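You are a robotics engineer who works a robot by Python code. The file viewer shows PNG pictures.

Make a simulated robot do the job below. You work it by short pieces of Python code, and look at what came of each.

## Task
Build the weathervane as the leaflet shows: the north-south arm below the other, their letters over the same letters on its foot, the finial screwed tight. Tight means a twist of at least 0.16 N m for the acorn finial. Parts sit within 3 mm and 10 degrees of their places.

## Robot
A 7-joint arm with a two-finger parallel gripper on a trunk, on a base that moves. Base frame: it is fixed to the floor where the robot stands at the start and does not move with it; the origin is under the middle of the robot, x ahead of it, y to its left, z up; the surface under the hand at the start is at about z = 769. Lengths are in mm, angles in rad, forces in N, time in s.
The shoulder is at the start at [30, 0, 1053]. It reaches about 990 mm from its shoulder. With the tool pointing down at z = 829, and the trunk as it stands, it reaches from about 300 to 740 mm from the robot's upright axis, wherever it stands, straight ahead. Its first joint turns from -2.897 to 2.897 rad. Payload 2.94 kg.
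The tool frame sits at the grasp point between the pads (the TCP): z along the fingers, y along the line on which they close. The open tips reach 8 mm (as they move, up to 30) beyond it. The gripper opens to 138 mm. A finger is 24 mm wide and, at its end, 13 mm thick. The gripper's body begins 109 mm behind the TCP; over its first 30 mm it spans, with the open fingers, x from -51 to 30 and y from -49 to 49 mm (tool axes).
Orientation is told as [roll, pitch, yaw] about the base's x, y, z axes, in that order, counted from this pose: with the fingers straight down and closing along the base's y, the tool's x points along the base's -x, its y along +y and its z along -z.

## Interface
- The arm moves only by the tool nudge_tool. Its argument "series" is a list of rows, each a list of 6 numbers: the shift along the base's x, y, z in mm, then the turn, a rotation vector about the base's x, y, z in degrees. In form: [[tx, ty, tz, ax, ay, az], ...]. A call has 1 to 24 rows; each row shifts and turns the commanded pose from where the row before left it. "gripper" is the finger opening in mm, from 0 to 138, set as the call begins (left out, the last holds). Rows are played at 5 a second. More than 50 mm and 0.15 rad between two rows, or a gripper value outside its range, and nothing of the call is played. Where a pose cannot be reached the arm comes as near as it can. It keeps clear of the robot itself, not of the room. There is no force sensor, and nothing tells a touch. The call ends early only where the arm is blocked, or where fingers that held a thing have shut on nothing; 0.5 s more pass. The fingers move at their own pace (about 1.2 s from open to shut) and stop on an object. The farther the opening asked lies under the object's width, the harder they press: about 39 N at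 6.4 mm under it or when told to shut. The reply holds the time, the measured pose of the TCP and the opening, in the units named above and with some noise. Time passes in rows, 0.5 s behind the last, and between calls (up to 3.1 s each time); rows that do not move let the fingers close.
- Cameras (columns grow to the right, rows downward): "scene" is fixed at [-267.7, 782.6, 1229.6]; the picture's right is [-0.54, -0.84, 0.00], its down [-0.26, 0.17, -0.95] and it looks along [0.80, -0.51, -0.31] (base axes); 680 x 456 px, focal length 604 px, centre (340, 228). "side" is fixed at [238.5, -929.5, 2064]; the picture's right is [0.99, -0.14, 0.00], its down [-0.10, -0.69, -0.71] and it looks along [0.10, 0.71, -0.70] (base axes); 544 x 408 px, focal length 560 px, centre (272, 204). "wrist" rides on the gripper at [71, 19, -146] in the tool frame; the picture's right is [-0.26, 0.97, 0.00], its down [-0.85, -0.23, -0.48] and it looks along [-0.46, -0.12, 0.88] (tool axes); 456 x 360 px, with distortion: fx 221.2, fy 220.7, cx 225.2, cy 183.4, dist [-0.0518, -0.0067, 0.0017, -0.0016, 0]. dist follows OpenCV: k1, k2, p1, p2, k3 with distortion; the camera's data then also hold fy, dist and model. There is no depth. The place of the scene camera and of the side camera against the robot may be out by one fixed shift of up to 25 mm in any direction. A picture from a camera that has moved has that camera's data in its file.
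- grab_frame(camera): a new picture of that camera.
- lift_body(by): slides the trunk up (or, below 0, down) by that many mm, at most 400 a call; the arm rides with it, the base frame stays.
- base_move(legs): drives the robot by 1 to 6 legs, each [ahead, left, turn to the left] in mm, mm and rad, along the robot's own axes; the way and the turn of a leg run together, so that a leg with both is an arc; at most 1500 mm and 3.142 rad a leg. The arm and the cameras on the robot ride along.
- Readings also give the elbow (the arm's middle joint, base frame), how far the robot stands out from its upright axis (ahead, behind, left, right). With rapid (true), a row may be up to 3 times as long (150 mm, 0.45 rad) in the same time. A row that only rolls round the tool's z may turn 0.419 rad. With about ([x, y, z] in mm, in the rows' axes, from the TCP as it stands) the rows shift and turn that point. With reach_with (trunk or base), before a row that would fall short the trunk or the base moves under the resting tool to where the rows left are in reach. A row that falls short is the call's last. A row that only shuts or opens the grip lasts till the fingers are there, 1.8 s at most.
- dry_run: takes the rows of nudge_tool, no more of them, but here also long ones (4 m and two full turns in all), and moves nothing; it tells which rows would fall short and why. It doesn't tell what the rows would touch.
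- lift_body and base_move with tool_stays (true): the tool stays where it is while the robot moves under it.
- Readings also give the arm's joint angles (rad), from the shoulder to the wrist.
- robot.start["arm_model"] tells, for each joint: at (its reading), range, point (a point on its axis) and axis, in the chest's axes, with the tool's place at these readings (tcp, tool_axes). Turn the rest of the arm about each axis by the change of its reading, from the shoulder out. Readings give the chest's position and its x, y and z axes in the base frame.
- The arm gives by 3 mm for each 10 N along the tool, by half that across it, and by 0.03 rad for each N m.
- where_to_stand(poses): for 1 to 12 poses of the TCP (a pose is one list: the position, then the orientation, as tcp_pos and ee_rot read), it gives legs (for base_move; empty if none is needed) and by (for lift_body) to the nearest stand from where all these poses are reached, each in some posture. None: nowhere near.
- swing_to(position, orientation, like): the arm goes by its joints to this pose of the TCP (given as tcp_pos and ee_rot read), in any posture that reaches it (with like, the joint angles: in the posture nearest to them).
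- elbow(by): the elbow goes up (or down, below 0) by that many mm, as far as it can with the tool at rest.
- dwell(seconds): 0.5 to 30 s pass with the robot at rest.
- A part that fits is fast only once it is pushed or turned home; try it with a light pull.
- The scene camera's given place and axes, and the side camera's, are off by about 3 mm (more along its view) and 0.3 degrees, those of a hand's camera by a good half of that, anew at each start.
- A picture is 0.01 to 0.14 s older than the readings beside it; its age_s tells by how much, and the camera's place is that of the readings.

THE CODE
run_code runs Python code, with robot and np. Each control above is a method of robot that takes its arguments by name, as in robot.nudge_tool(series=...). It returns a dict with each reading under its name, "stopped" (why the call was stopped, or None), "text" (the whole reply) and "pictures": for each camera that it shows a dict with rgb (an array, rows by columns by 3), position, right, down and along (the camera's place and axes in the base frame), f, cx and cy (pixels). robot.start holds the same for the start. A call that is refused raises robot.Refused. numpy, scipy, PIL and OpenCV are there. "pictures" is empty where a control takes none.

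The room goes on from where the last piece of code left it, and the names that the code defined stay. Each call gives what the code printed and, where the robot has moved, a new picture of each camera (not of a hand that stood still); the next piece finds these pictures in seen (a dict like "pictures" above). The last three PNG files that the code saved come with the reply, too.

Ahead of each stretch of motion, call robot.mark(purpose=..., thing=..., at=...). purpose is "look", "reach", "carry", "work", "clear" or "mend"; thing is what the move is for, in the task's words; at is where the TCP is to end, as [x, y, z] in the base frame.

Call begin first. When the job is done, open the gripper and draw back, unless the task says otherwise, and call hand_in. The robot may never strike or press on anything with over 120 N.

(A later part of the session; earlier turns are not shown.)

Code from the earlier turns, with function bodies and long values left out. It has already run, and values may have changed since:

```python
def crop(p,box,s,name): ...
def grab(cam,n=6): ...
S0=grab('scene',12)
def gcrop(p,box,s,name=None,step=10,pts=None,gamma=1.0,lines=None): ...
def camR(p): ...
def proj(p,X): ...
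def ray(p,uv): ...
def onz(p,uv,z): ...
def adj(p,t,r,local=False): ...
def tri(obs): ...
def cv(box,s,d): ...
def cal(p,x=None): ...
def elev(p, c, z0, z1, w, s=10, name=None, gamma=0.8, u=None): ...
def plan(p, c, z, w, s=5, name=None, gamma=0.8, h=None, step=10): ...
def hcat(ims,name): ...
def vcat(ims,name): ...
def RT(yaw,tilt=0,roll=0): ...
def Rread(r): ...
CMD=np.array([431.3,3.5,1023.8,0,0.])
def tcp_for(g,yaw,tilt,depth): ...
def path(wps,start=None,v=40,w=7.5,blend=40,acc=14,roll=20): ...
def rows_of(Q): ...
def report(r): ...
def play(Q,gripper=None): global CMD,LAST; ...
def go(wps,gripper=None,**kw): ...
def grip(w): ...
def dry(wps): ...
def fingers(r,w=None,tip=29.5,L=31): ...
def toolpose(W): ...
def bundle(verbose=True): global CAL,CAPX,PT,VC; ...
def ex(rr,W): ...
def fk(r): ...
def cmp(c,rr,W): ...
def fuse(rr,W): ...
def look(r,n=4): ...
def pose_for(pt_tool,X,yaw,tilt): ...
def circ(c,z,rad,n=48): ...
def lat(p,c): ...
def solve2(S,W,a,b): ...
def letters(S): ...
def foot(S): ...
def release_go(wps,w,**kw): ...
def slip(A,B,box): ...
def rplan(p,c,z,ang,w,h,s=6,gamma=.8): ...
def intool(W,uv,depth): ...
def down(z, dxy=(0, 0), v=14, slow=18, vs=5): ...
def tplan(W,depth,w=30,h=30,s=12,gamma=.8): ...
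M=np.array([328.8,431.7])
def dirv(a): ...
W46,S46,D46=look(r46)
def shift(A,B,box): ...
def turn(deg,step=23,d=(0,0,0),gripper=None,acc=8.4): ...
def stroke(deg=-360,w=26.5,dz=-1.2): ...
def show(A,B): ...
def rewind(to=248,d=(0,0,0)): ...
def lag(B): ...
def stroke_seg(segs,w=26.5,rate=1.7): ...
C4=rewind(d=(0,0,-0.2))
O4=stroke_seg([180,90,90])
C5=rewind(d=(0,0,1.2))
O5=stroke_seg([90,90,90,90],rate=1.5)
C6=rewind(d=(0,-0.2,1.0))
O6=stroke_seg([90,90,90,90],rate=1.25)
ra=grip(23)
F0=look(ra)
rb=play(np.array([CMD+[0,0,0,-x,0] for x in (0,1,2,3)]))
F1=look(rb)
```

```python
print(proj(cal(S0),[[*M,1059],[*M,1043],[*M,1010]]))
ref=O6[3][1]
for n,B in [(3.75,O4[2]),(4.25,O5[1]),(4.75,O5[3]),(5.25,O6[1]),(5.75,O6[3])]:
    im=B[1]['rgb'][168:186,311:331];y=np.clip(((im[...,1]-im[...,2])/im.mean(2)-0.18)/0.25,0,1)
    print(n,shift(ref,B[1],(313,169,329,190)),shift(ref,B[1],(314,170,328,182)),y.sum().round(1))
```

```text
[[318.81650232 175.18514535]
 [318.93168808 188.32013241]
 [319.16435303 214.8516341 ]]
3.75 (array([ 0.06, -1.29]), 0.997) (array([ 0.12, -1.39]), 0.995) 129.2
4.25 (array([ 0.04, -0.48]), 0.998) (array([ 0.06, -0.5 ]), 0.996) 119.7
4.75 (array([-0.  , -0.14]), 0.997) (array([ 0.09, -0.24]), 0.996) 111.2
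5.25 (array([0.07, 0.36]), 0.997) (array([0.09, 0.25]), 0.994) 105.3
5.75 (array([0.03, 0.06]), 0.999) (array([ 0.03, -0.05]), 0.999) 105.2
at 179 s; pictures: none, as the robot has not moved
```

```python
C7=rewind(to=-65,d=(0,0,0))
ra=grip(21);G0=look(ra);print('lag',lag(G0))
G=[G0]
for s in (15,25):
    rb=turn(-s,step=5,acc=3);B=look(rb);G.append(B);L=lag(B)
    print('LAG',L,'torque ~',np.radians(L)/0.03);foot(B[1])
    a=shift(S46,B[1],(228,270,290,325));print('arrow',shift(S46,B[1],(225,170,280,245)),'arms',a)
    if L>0.75 or np.abs(a[0]).max()>1: break
```

```text
t 180.4 cmd [ 328.   431.2 1045.  -115.     0. ] tcp [327.9, 432.0, 1042.8] dpos [-0.1  0.8 -2.2] drot [ 0.06 -0.28 -0.39] w 36.4 stop None 
   q [-1.045, 0.415, -0.11, 1.408, 0.044, 1.316, 2.946] chest [-0.2, 1.1, 1053.3]
t 181.6 cmd [ 328.   431.2 1045.   -65.     0. ] tcp [328.4, 430.7, 1043.7] dpos [ 0.4 -0.5 -1.3] drot [ 0.18 -0.11 -0.03] w 36.4 stop None 
   q [-0.937, 0.412, 0.04, 1.408, -0.017, 1.316, 2.114] chest [-0.1, 1.1, 1053.3]
t 182.7 cmd [ 328.   431.2 1045.   -65.     0. ] tcp [328.6, 430.8, 1043.7] dpos [ 0.6 -0.4 -1.3] drot [ 0.18 -0.11  0.08] w 29.1 stop None 
   q [-0.937, 0.414, 0.04, 1.408, -0.017, 1.316, 2.112] chest [-0.2, 1.1, 1053.3]
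lag 0.00923832943424136
t 183.8 cmd [ 328.   431.2 1045.   -80.     0. ] tcp [328.5, 430.9, 1043.6] dpos [ 0.5 -0.3 -1.4] drot [ 0.18 -0.03  0.36] w 28.4 stop None 
   q [-0.969, 0.417, -0.003, 1.403, 0.002, 1.321, 2.354] chest [-0.2, 1.1, 1053.3]
LAG 0.4148109901071273 torque ~ 0.24132725169423325
foot centre [326.94 431.59] north [14.2  14.52]
arrow (array([ 0.02, -0.02]), 0.999) arms (array([0.03, 0.06]), 0.997)
t 185.4 cmd [ 328.   431.2 1045.  -105.     0. ] tcp [328.4, 430.6, 1043.3] dpos [ 0.4 -0.6 -1.7] drot [ 0.06 -0.01 -0.08] w 29.0 stop None 
   q [-1.023, 0.417, -0.08, 1.405, 0.035, 1.319, 2.773] chest [-0.3, 1.1, 1053.3]
LAG -0.059440182951437846 torque ~ -0.03458089668301304
foot centre [326.93 431.59] north [14.2  14.51]
arrow (array([ 0.02, -0.05]), 0.999) arms (array([0.02, 0.02]), 0.998)
at 185 s; pictures: scene, wrist, side
```

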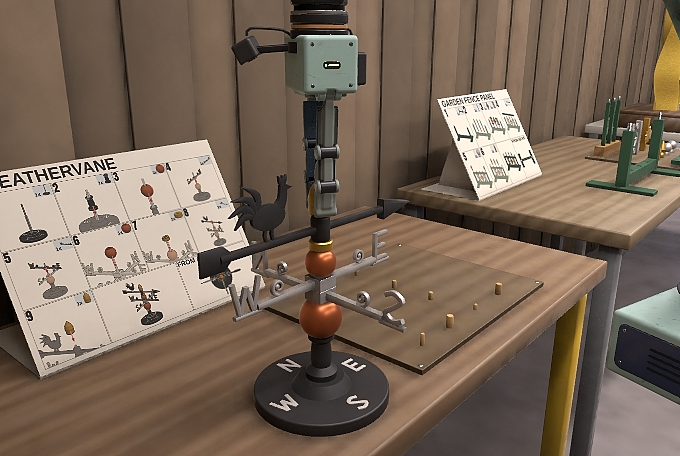

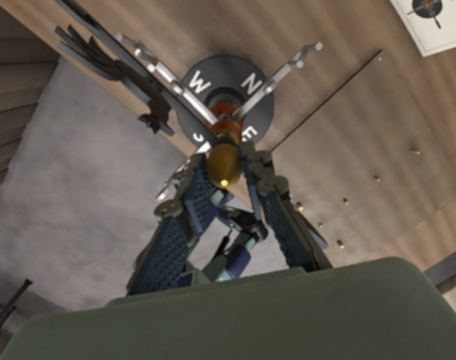

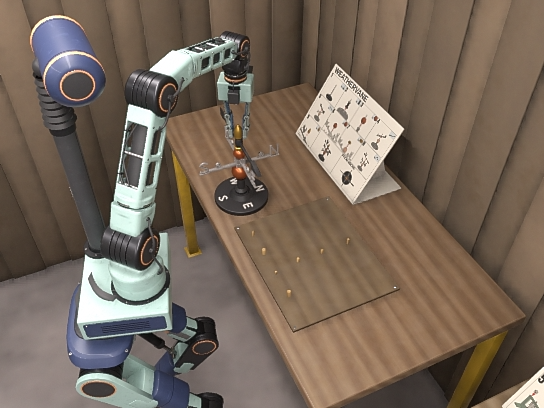

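```python
def gap(W):
    out=[]
    for box in [(150,200,182,222),(257,174,291,196)]:
        try: out.append(shift(G0[0],W,box))
        except Exception as e: out.append((np.array([np.nan]*2),0))
    d=out[1][0]-out[0][0];return round(float(d@[0.965,-0.23])*0.50,2),out[0][1],out[1][1]
for n,Bs in [('O4',O4),('O5',O5),('O6',O6),('F',[F0,F1]),('G',G)]:
    print(n,[gap(B[0]) for B in Bs])
hcat([tplan(B[0],20,26,22,9,gamma=.5) for B in G+[F1]],'a.png')
hcat([elev(cal(B[1]),M,990,1070,26,9,gamma=.6) for B in [C7]+G],'b.png')
hcat([rplan(cal(B[0]),M,1015,-112,30,22,8,gamma=.5) for B in [C4,C5,C6]]+[rplan(cal(C7[0]),M,1015,-65,30,22,8,gamma=.5)],'c.png')
```

```text
O4 [(nan, 0, 0.422), (0.31, 0.587, 0.512), (0.81, 0.58, 0.834), (nan, 0, 0.467)]
O5 [(nan, 0, 0.428), (nan, 0, 0.254), (0.38, 0.595, 0.514), (0.74, 0.568, 0.814), (nan, 0, 0.461)]
O6 [(nan, 0, 0.424), (nan, 0, 0.265), (0.62, 0.602, 0.476), (1.08, 0.592, 0.842), (nan, 0, 0.469)]
F [(nan, 0, 0.517), (nan, 0, 0.47)]
G [(-0.03, 0.994, 0.995), (0.6, 0.61, 0.919), (nan, 0, 0.555)]
at 185 s; pictures: a.png, b.png, c.png
```

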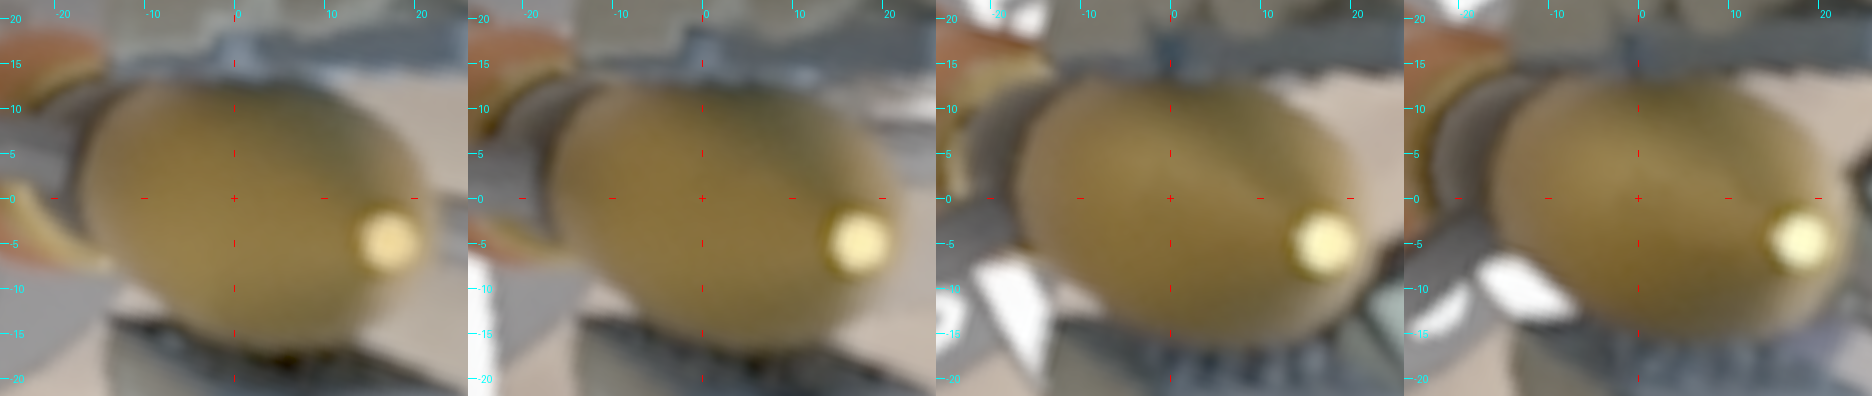

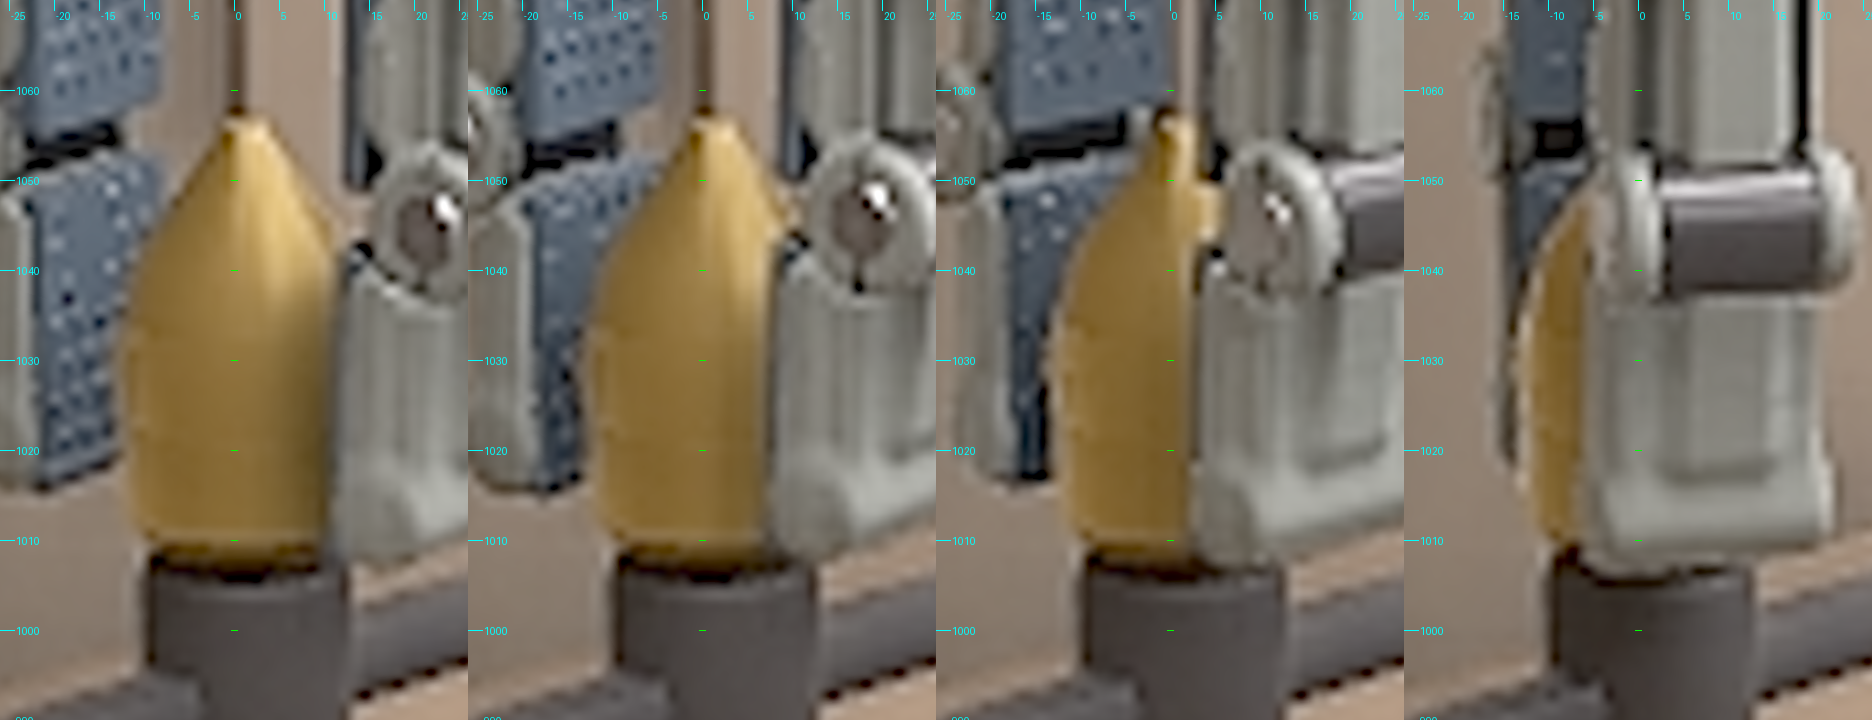

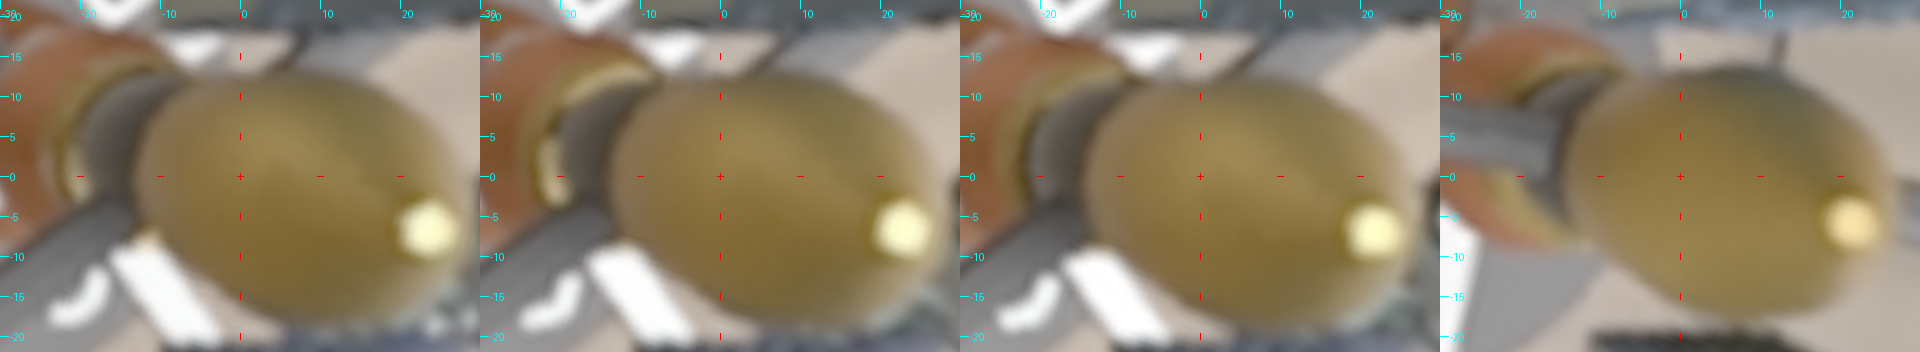

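```python
rb=play(np.array([CMD+[0,0,0,-x,0] for x in (0,1.5,3.5,5)]));H1=look(rb);print('lag',lag(H1));foot(H1[1])
rb=go([CMD+[0,0,3.5,0,0]],v=3,acc=3);H2=look(rb);print('lag',lag(H2));cmp(CMD,rb,H2[0])
print('hand shift px',shift(H1[1],H2[1],(295,30,350,80)),shift(H1[1],H2[1],(303,170,340,203)))
```

```text
t 186.2 cmd [ 328.   431.2 1045.  -110.     0. ] tcp [328.4, 430.8, 1043.3] dpos [ 0.4 -0.4 -1.7] drot [ 0.11 -0.04  0.51] w 28.3 stop None 
   q [-1.031, 0.417, -0.094, 1.405, 0.04, 1.321, 2.847] chest [-0.2, 1.1, 1053.3]
lag 0.46229448648254595
foot centre [326.92 431.59] north [14.2 14.5]
t 186.8 cmd [ 328.   431.2 1048.5 -110.     0. ] tcp [328.4, 430.8, 1043.3] dpos [ 0.4 -0.4 -5.2] drot [-0.05  0.02  0.22] w 28.3 stop None 
   q [-1.033, 0.417, -0.094, 1.403, 0.04, 1.323, 2.85] chest [0.1, 1.5, 1053.1]
lag 0.3065059671660854
fk [ 0.1  1.9 -4.5] [0.04 0.02 0.41] read [ 0.4 -0.4 -5.2] [-0.05  0.02  0.22] cam [ 0.4  0.8 -4.7] [0.01 0.04 0.31]
hand shift px (array([-0.65,  0.03]), 0.993) (array([-0.3 , -0.01]), 0.988)
at 187 s; pictures: scene, wrist, side
```

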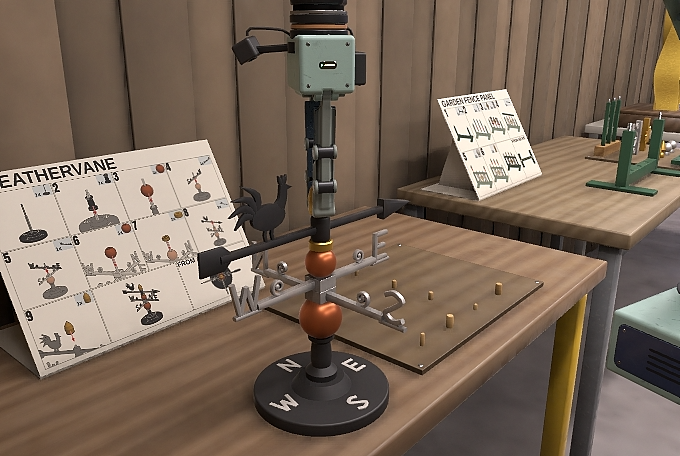

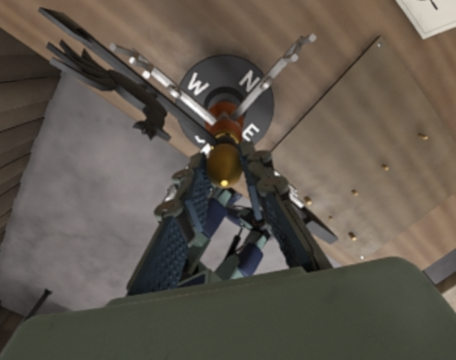

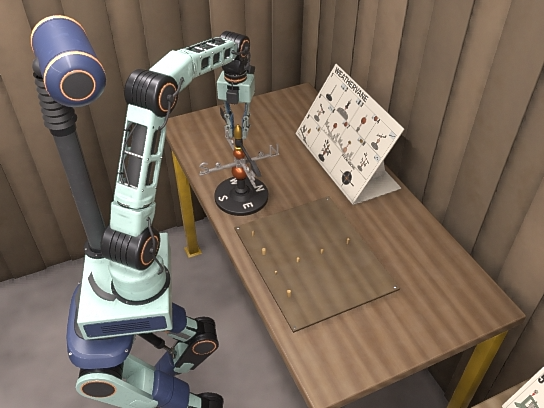

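```python
w1=CMD+[0,0,95,0,0];w2=np.array([350,290,1150,-100,0])
robot.mark(purpose='clear',thing='acorn finial',at=w2[:3].tolist())
ro=grip(44)
rz=go([w1,w2],blend=28,v=35,acc=10)
Wz,Sz,Dz=look(rz,8);foot(S0);foot(Sz)
gcrop(Sz,(185,155,425,445),4,'a.png',gamma=.8,step=20)
hcat([elev(cal(Sz),M,760,1070,45,4,gamma=.7),gcrop(Dz,(185,105,300,225),9,gamma=.8)],'b.png')
print('leaflet',shift(S0,Sz,(10,170,180,340)),'board',shift(S0,Sz,(412,300,470,378)))
```

```text
t 187.6 cmd [ 328.   431.2 1048.5 -110.     0. ] tcp [327.9, 431.4, 1049.1] dpos [-0.1  0.2  0.6] drot [ 0.02  0.05 -0.24] w 44.0 stop None 
   q [-1.033, 0.417, -0.096, 1.393, 0.04, 1.333, 2.859] chest [-0.2, 1.1, 1053.4]
t 190.0 cmd [ 350.  290. 1150. -100.    0.] tcp [350.6, 289.2, 1148.8] dpos [ 0.6 -0.8 -1.2] drot [-0.13 -0.09 -0.38] w 44.0 stop None 
   q [-0.773, 0.129, -0.042, 1.497, 0.002, 1.515, 2.482] chest [-0.1, 1.1, 1053.0]
foot centre [326.92 431.53] north [14.16 14.31]
foot centre [326.87 431.54] north [14.15 14.44]
leaflet (array([0.  , 0.01]), 0.994) board (array([ 0.02, -0.06]), 0.875)
at 190 s; pictures: scene, wrist, side, a.png, b.png
```

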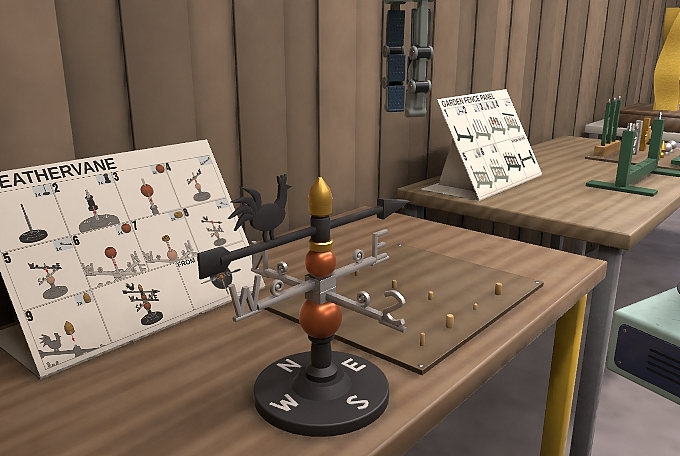

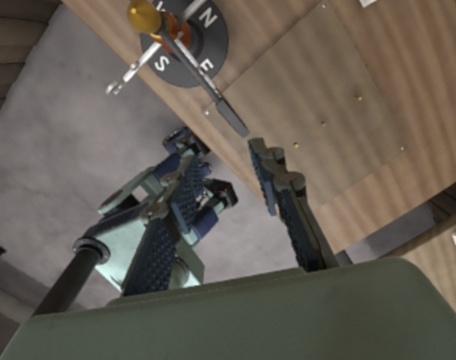

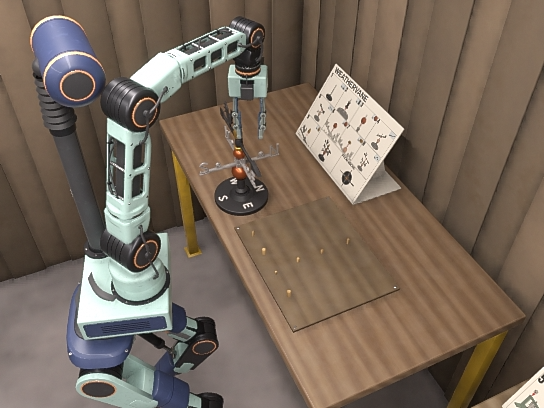

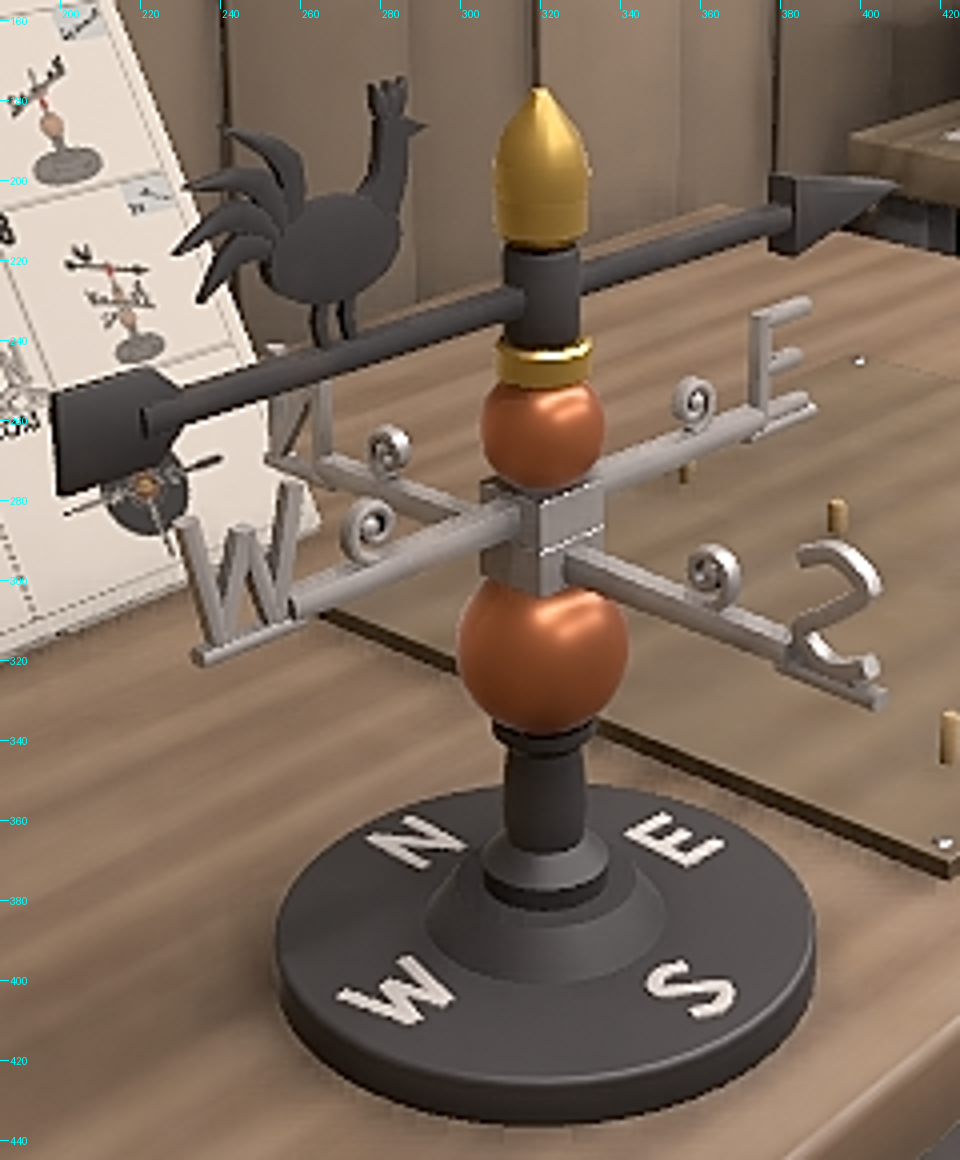

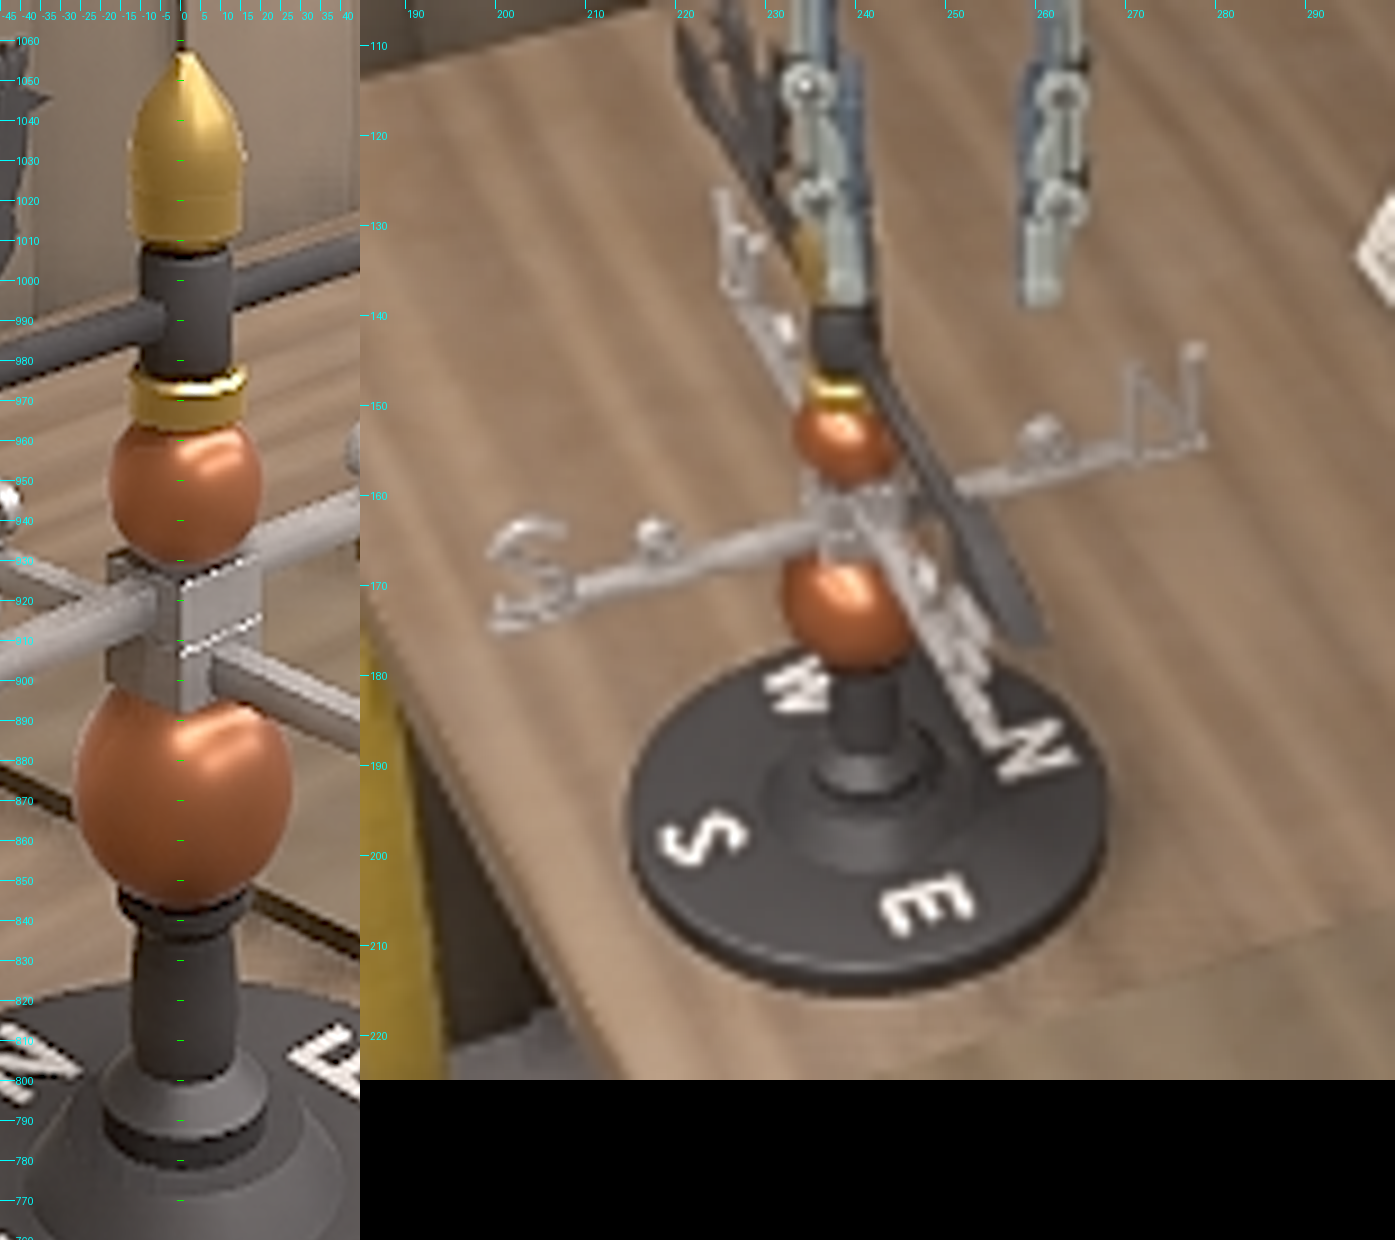

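Request:
hand_in()

```text
Handed in.
```

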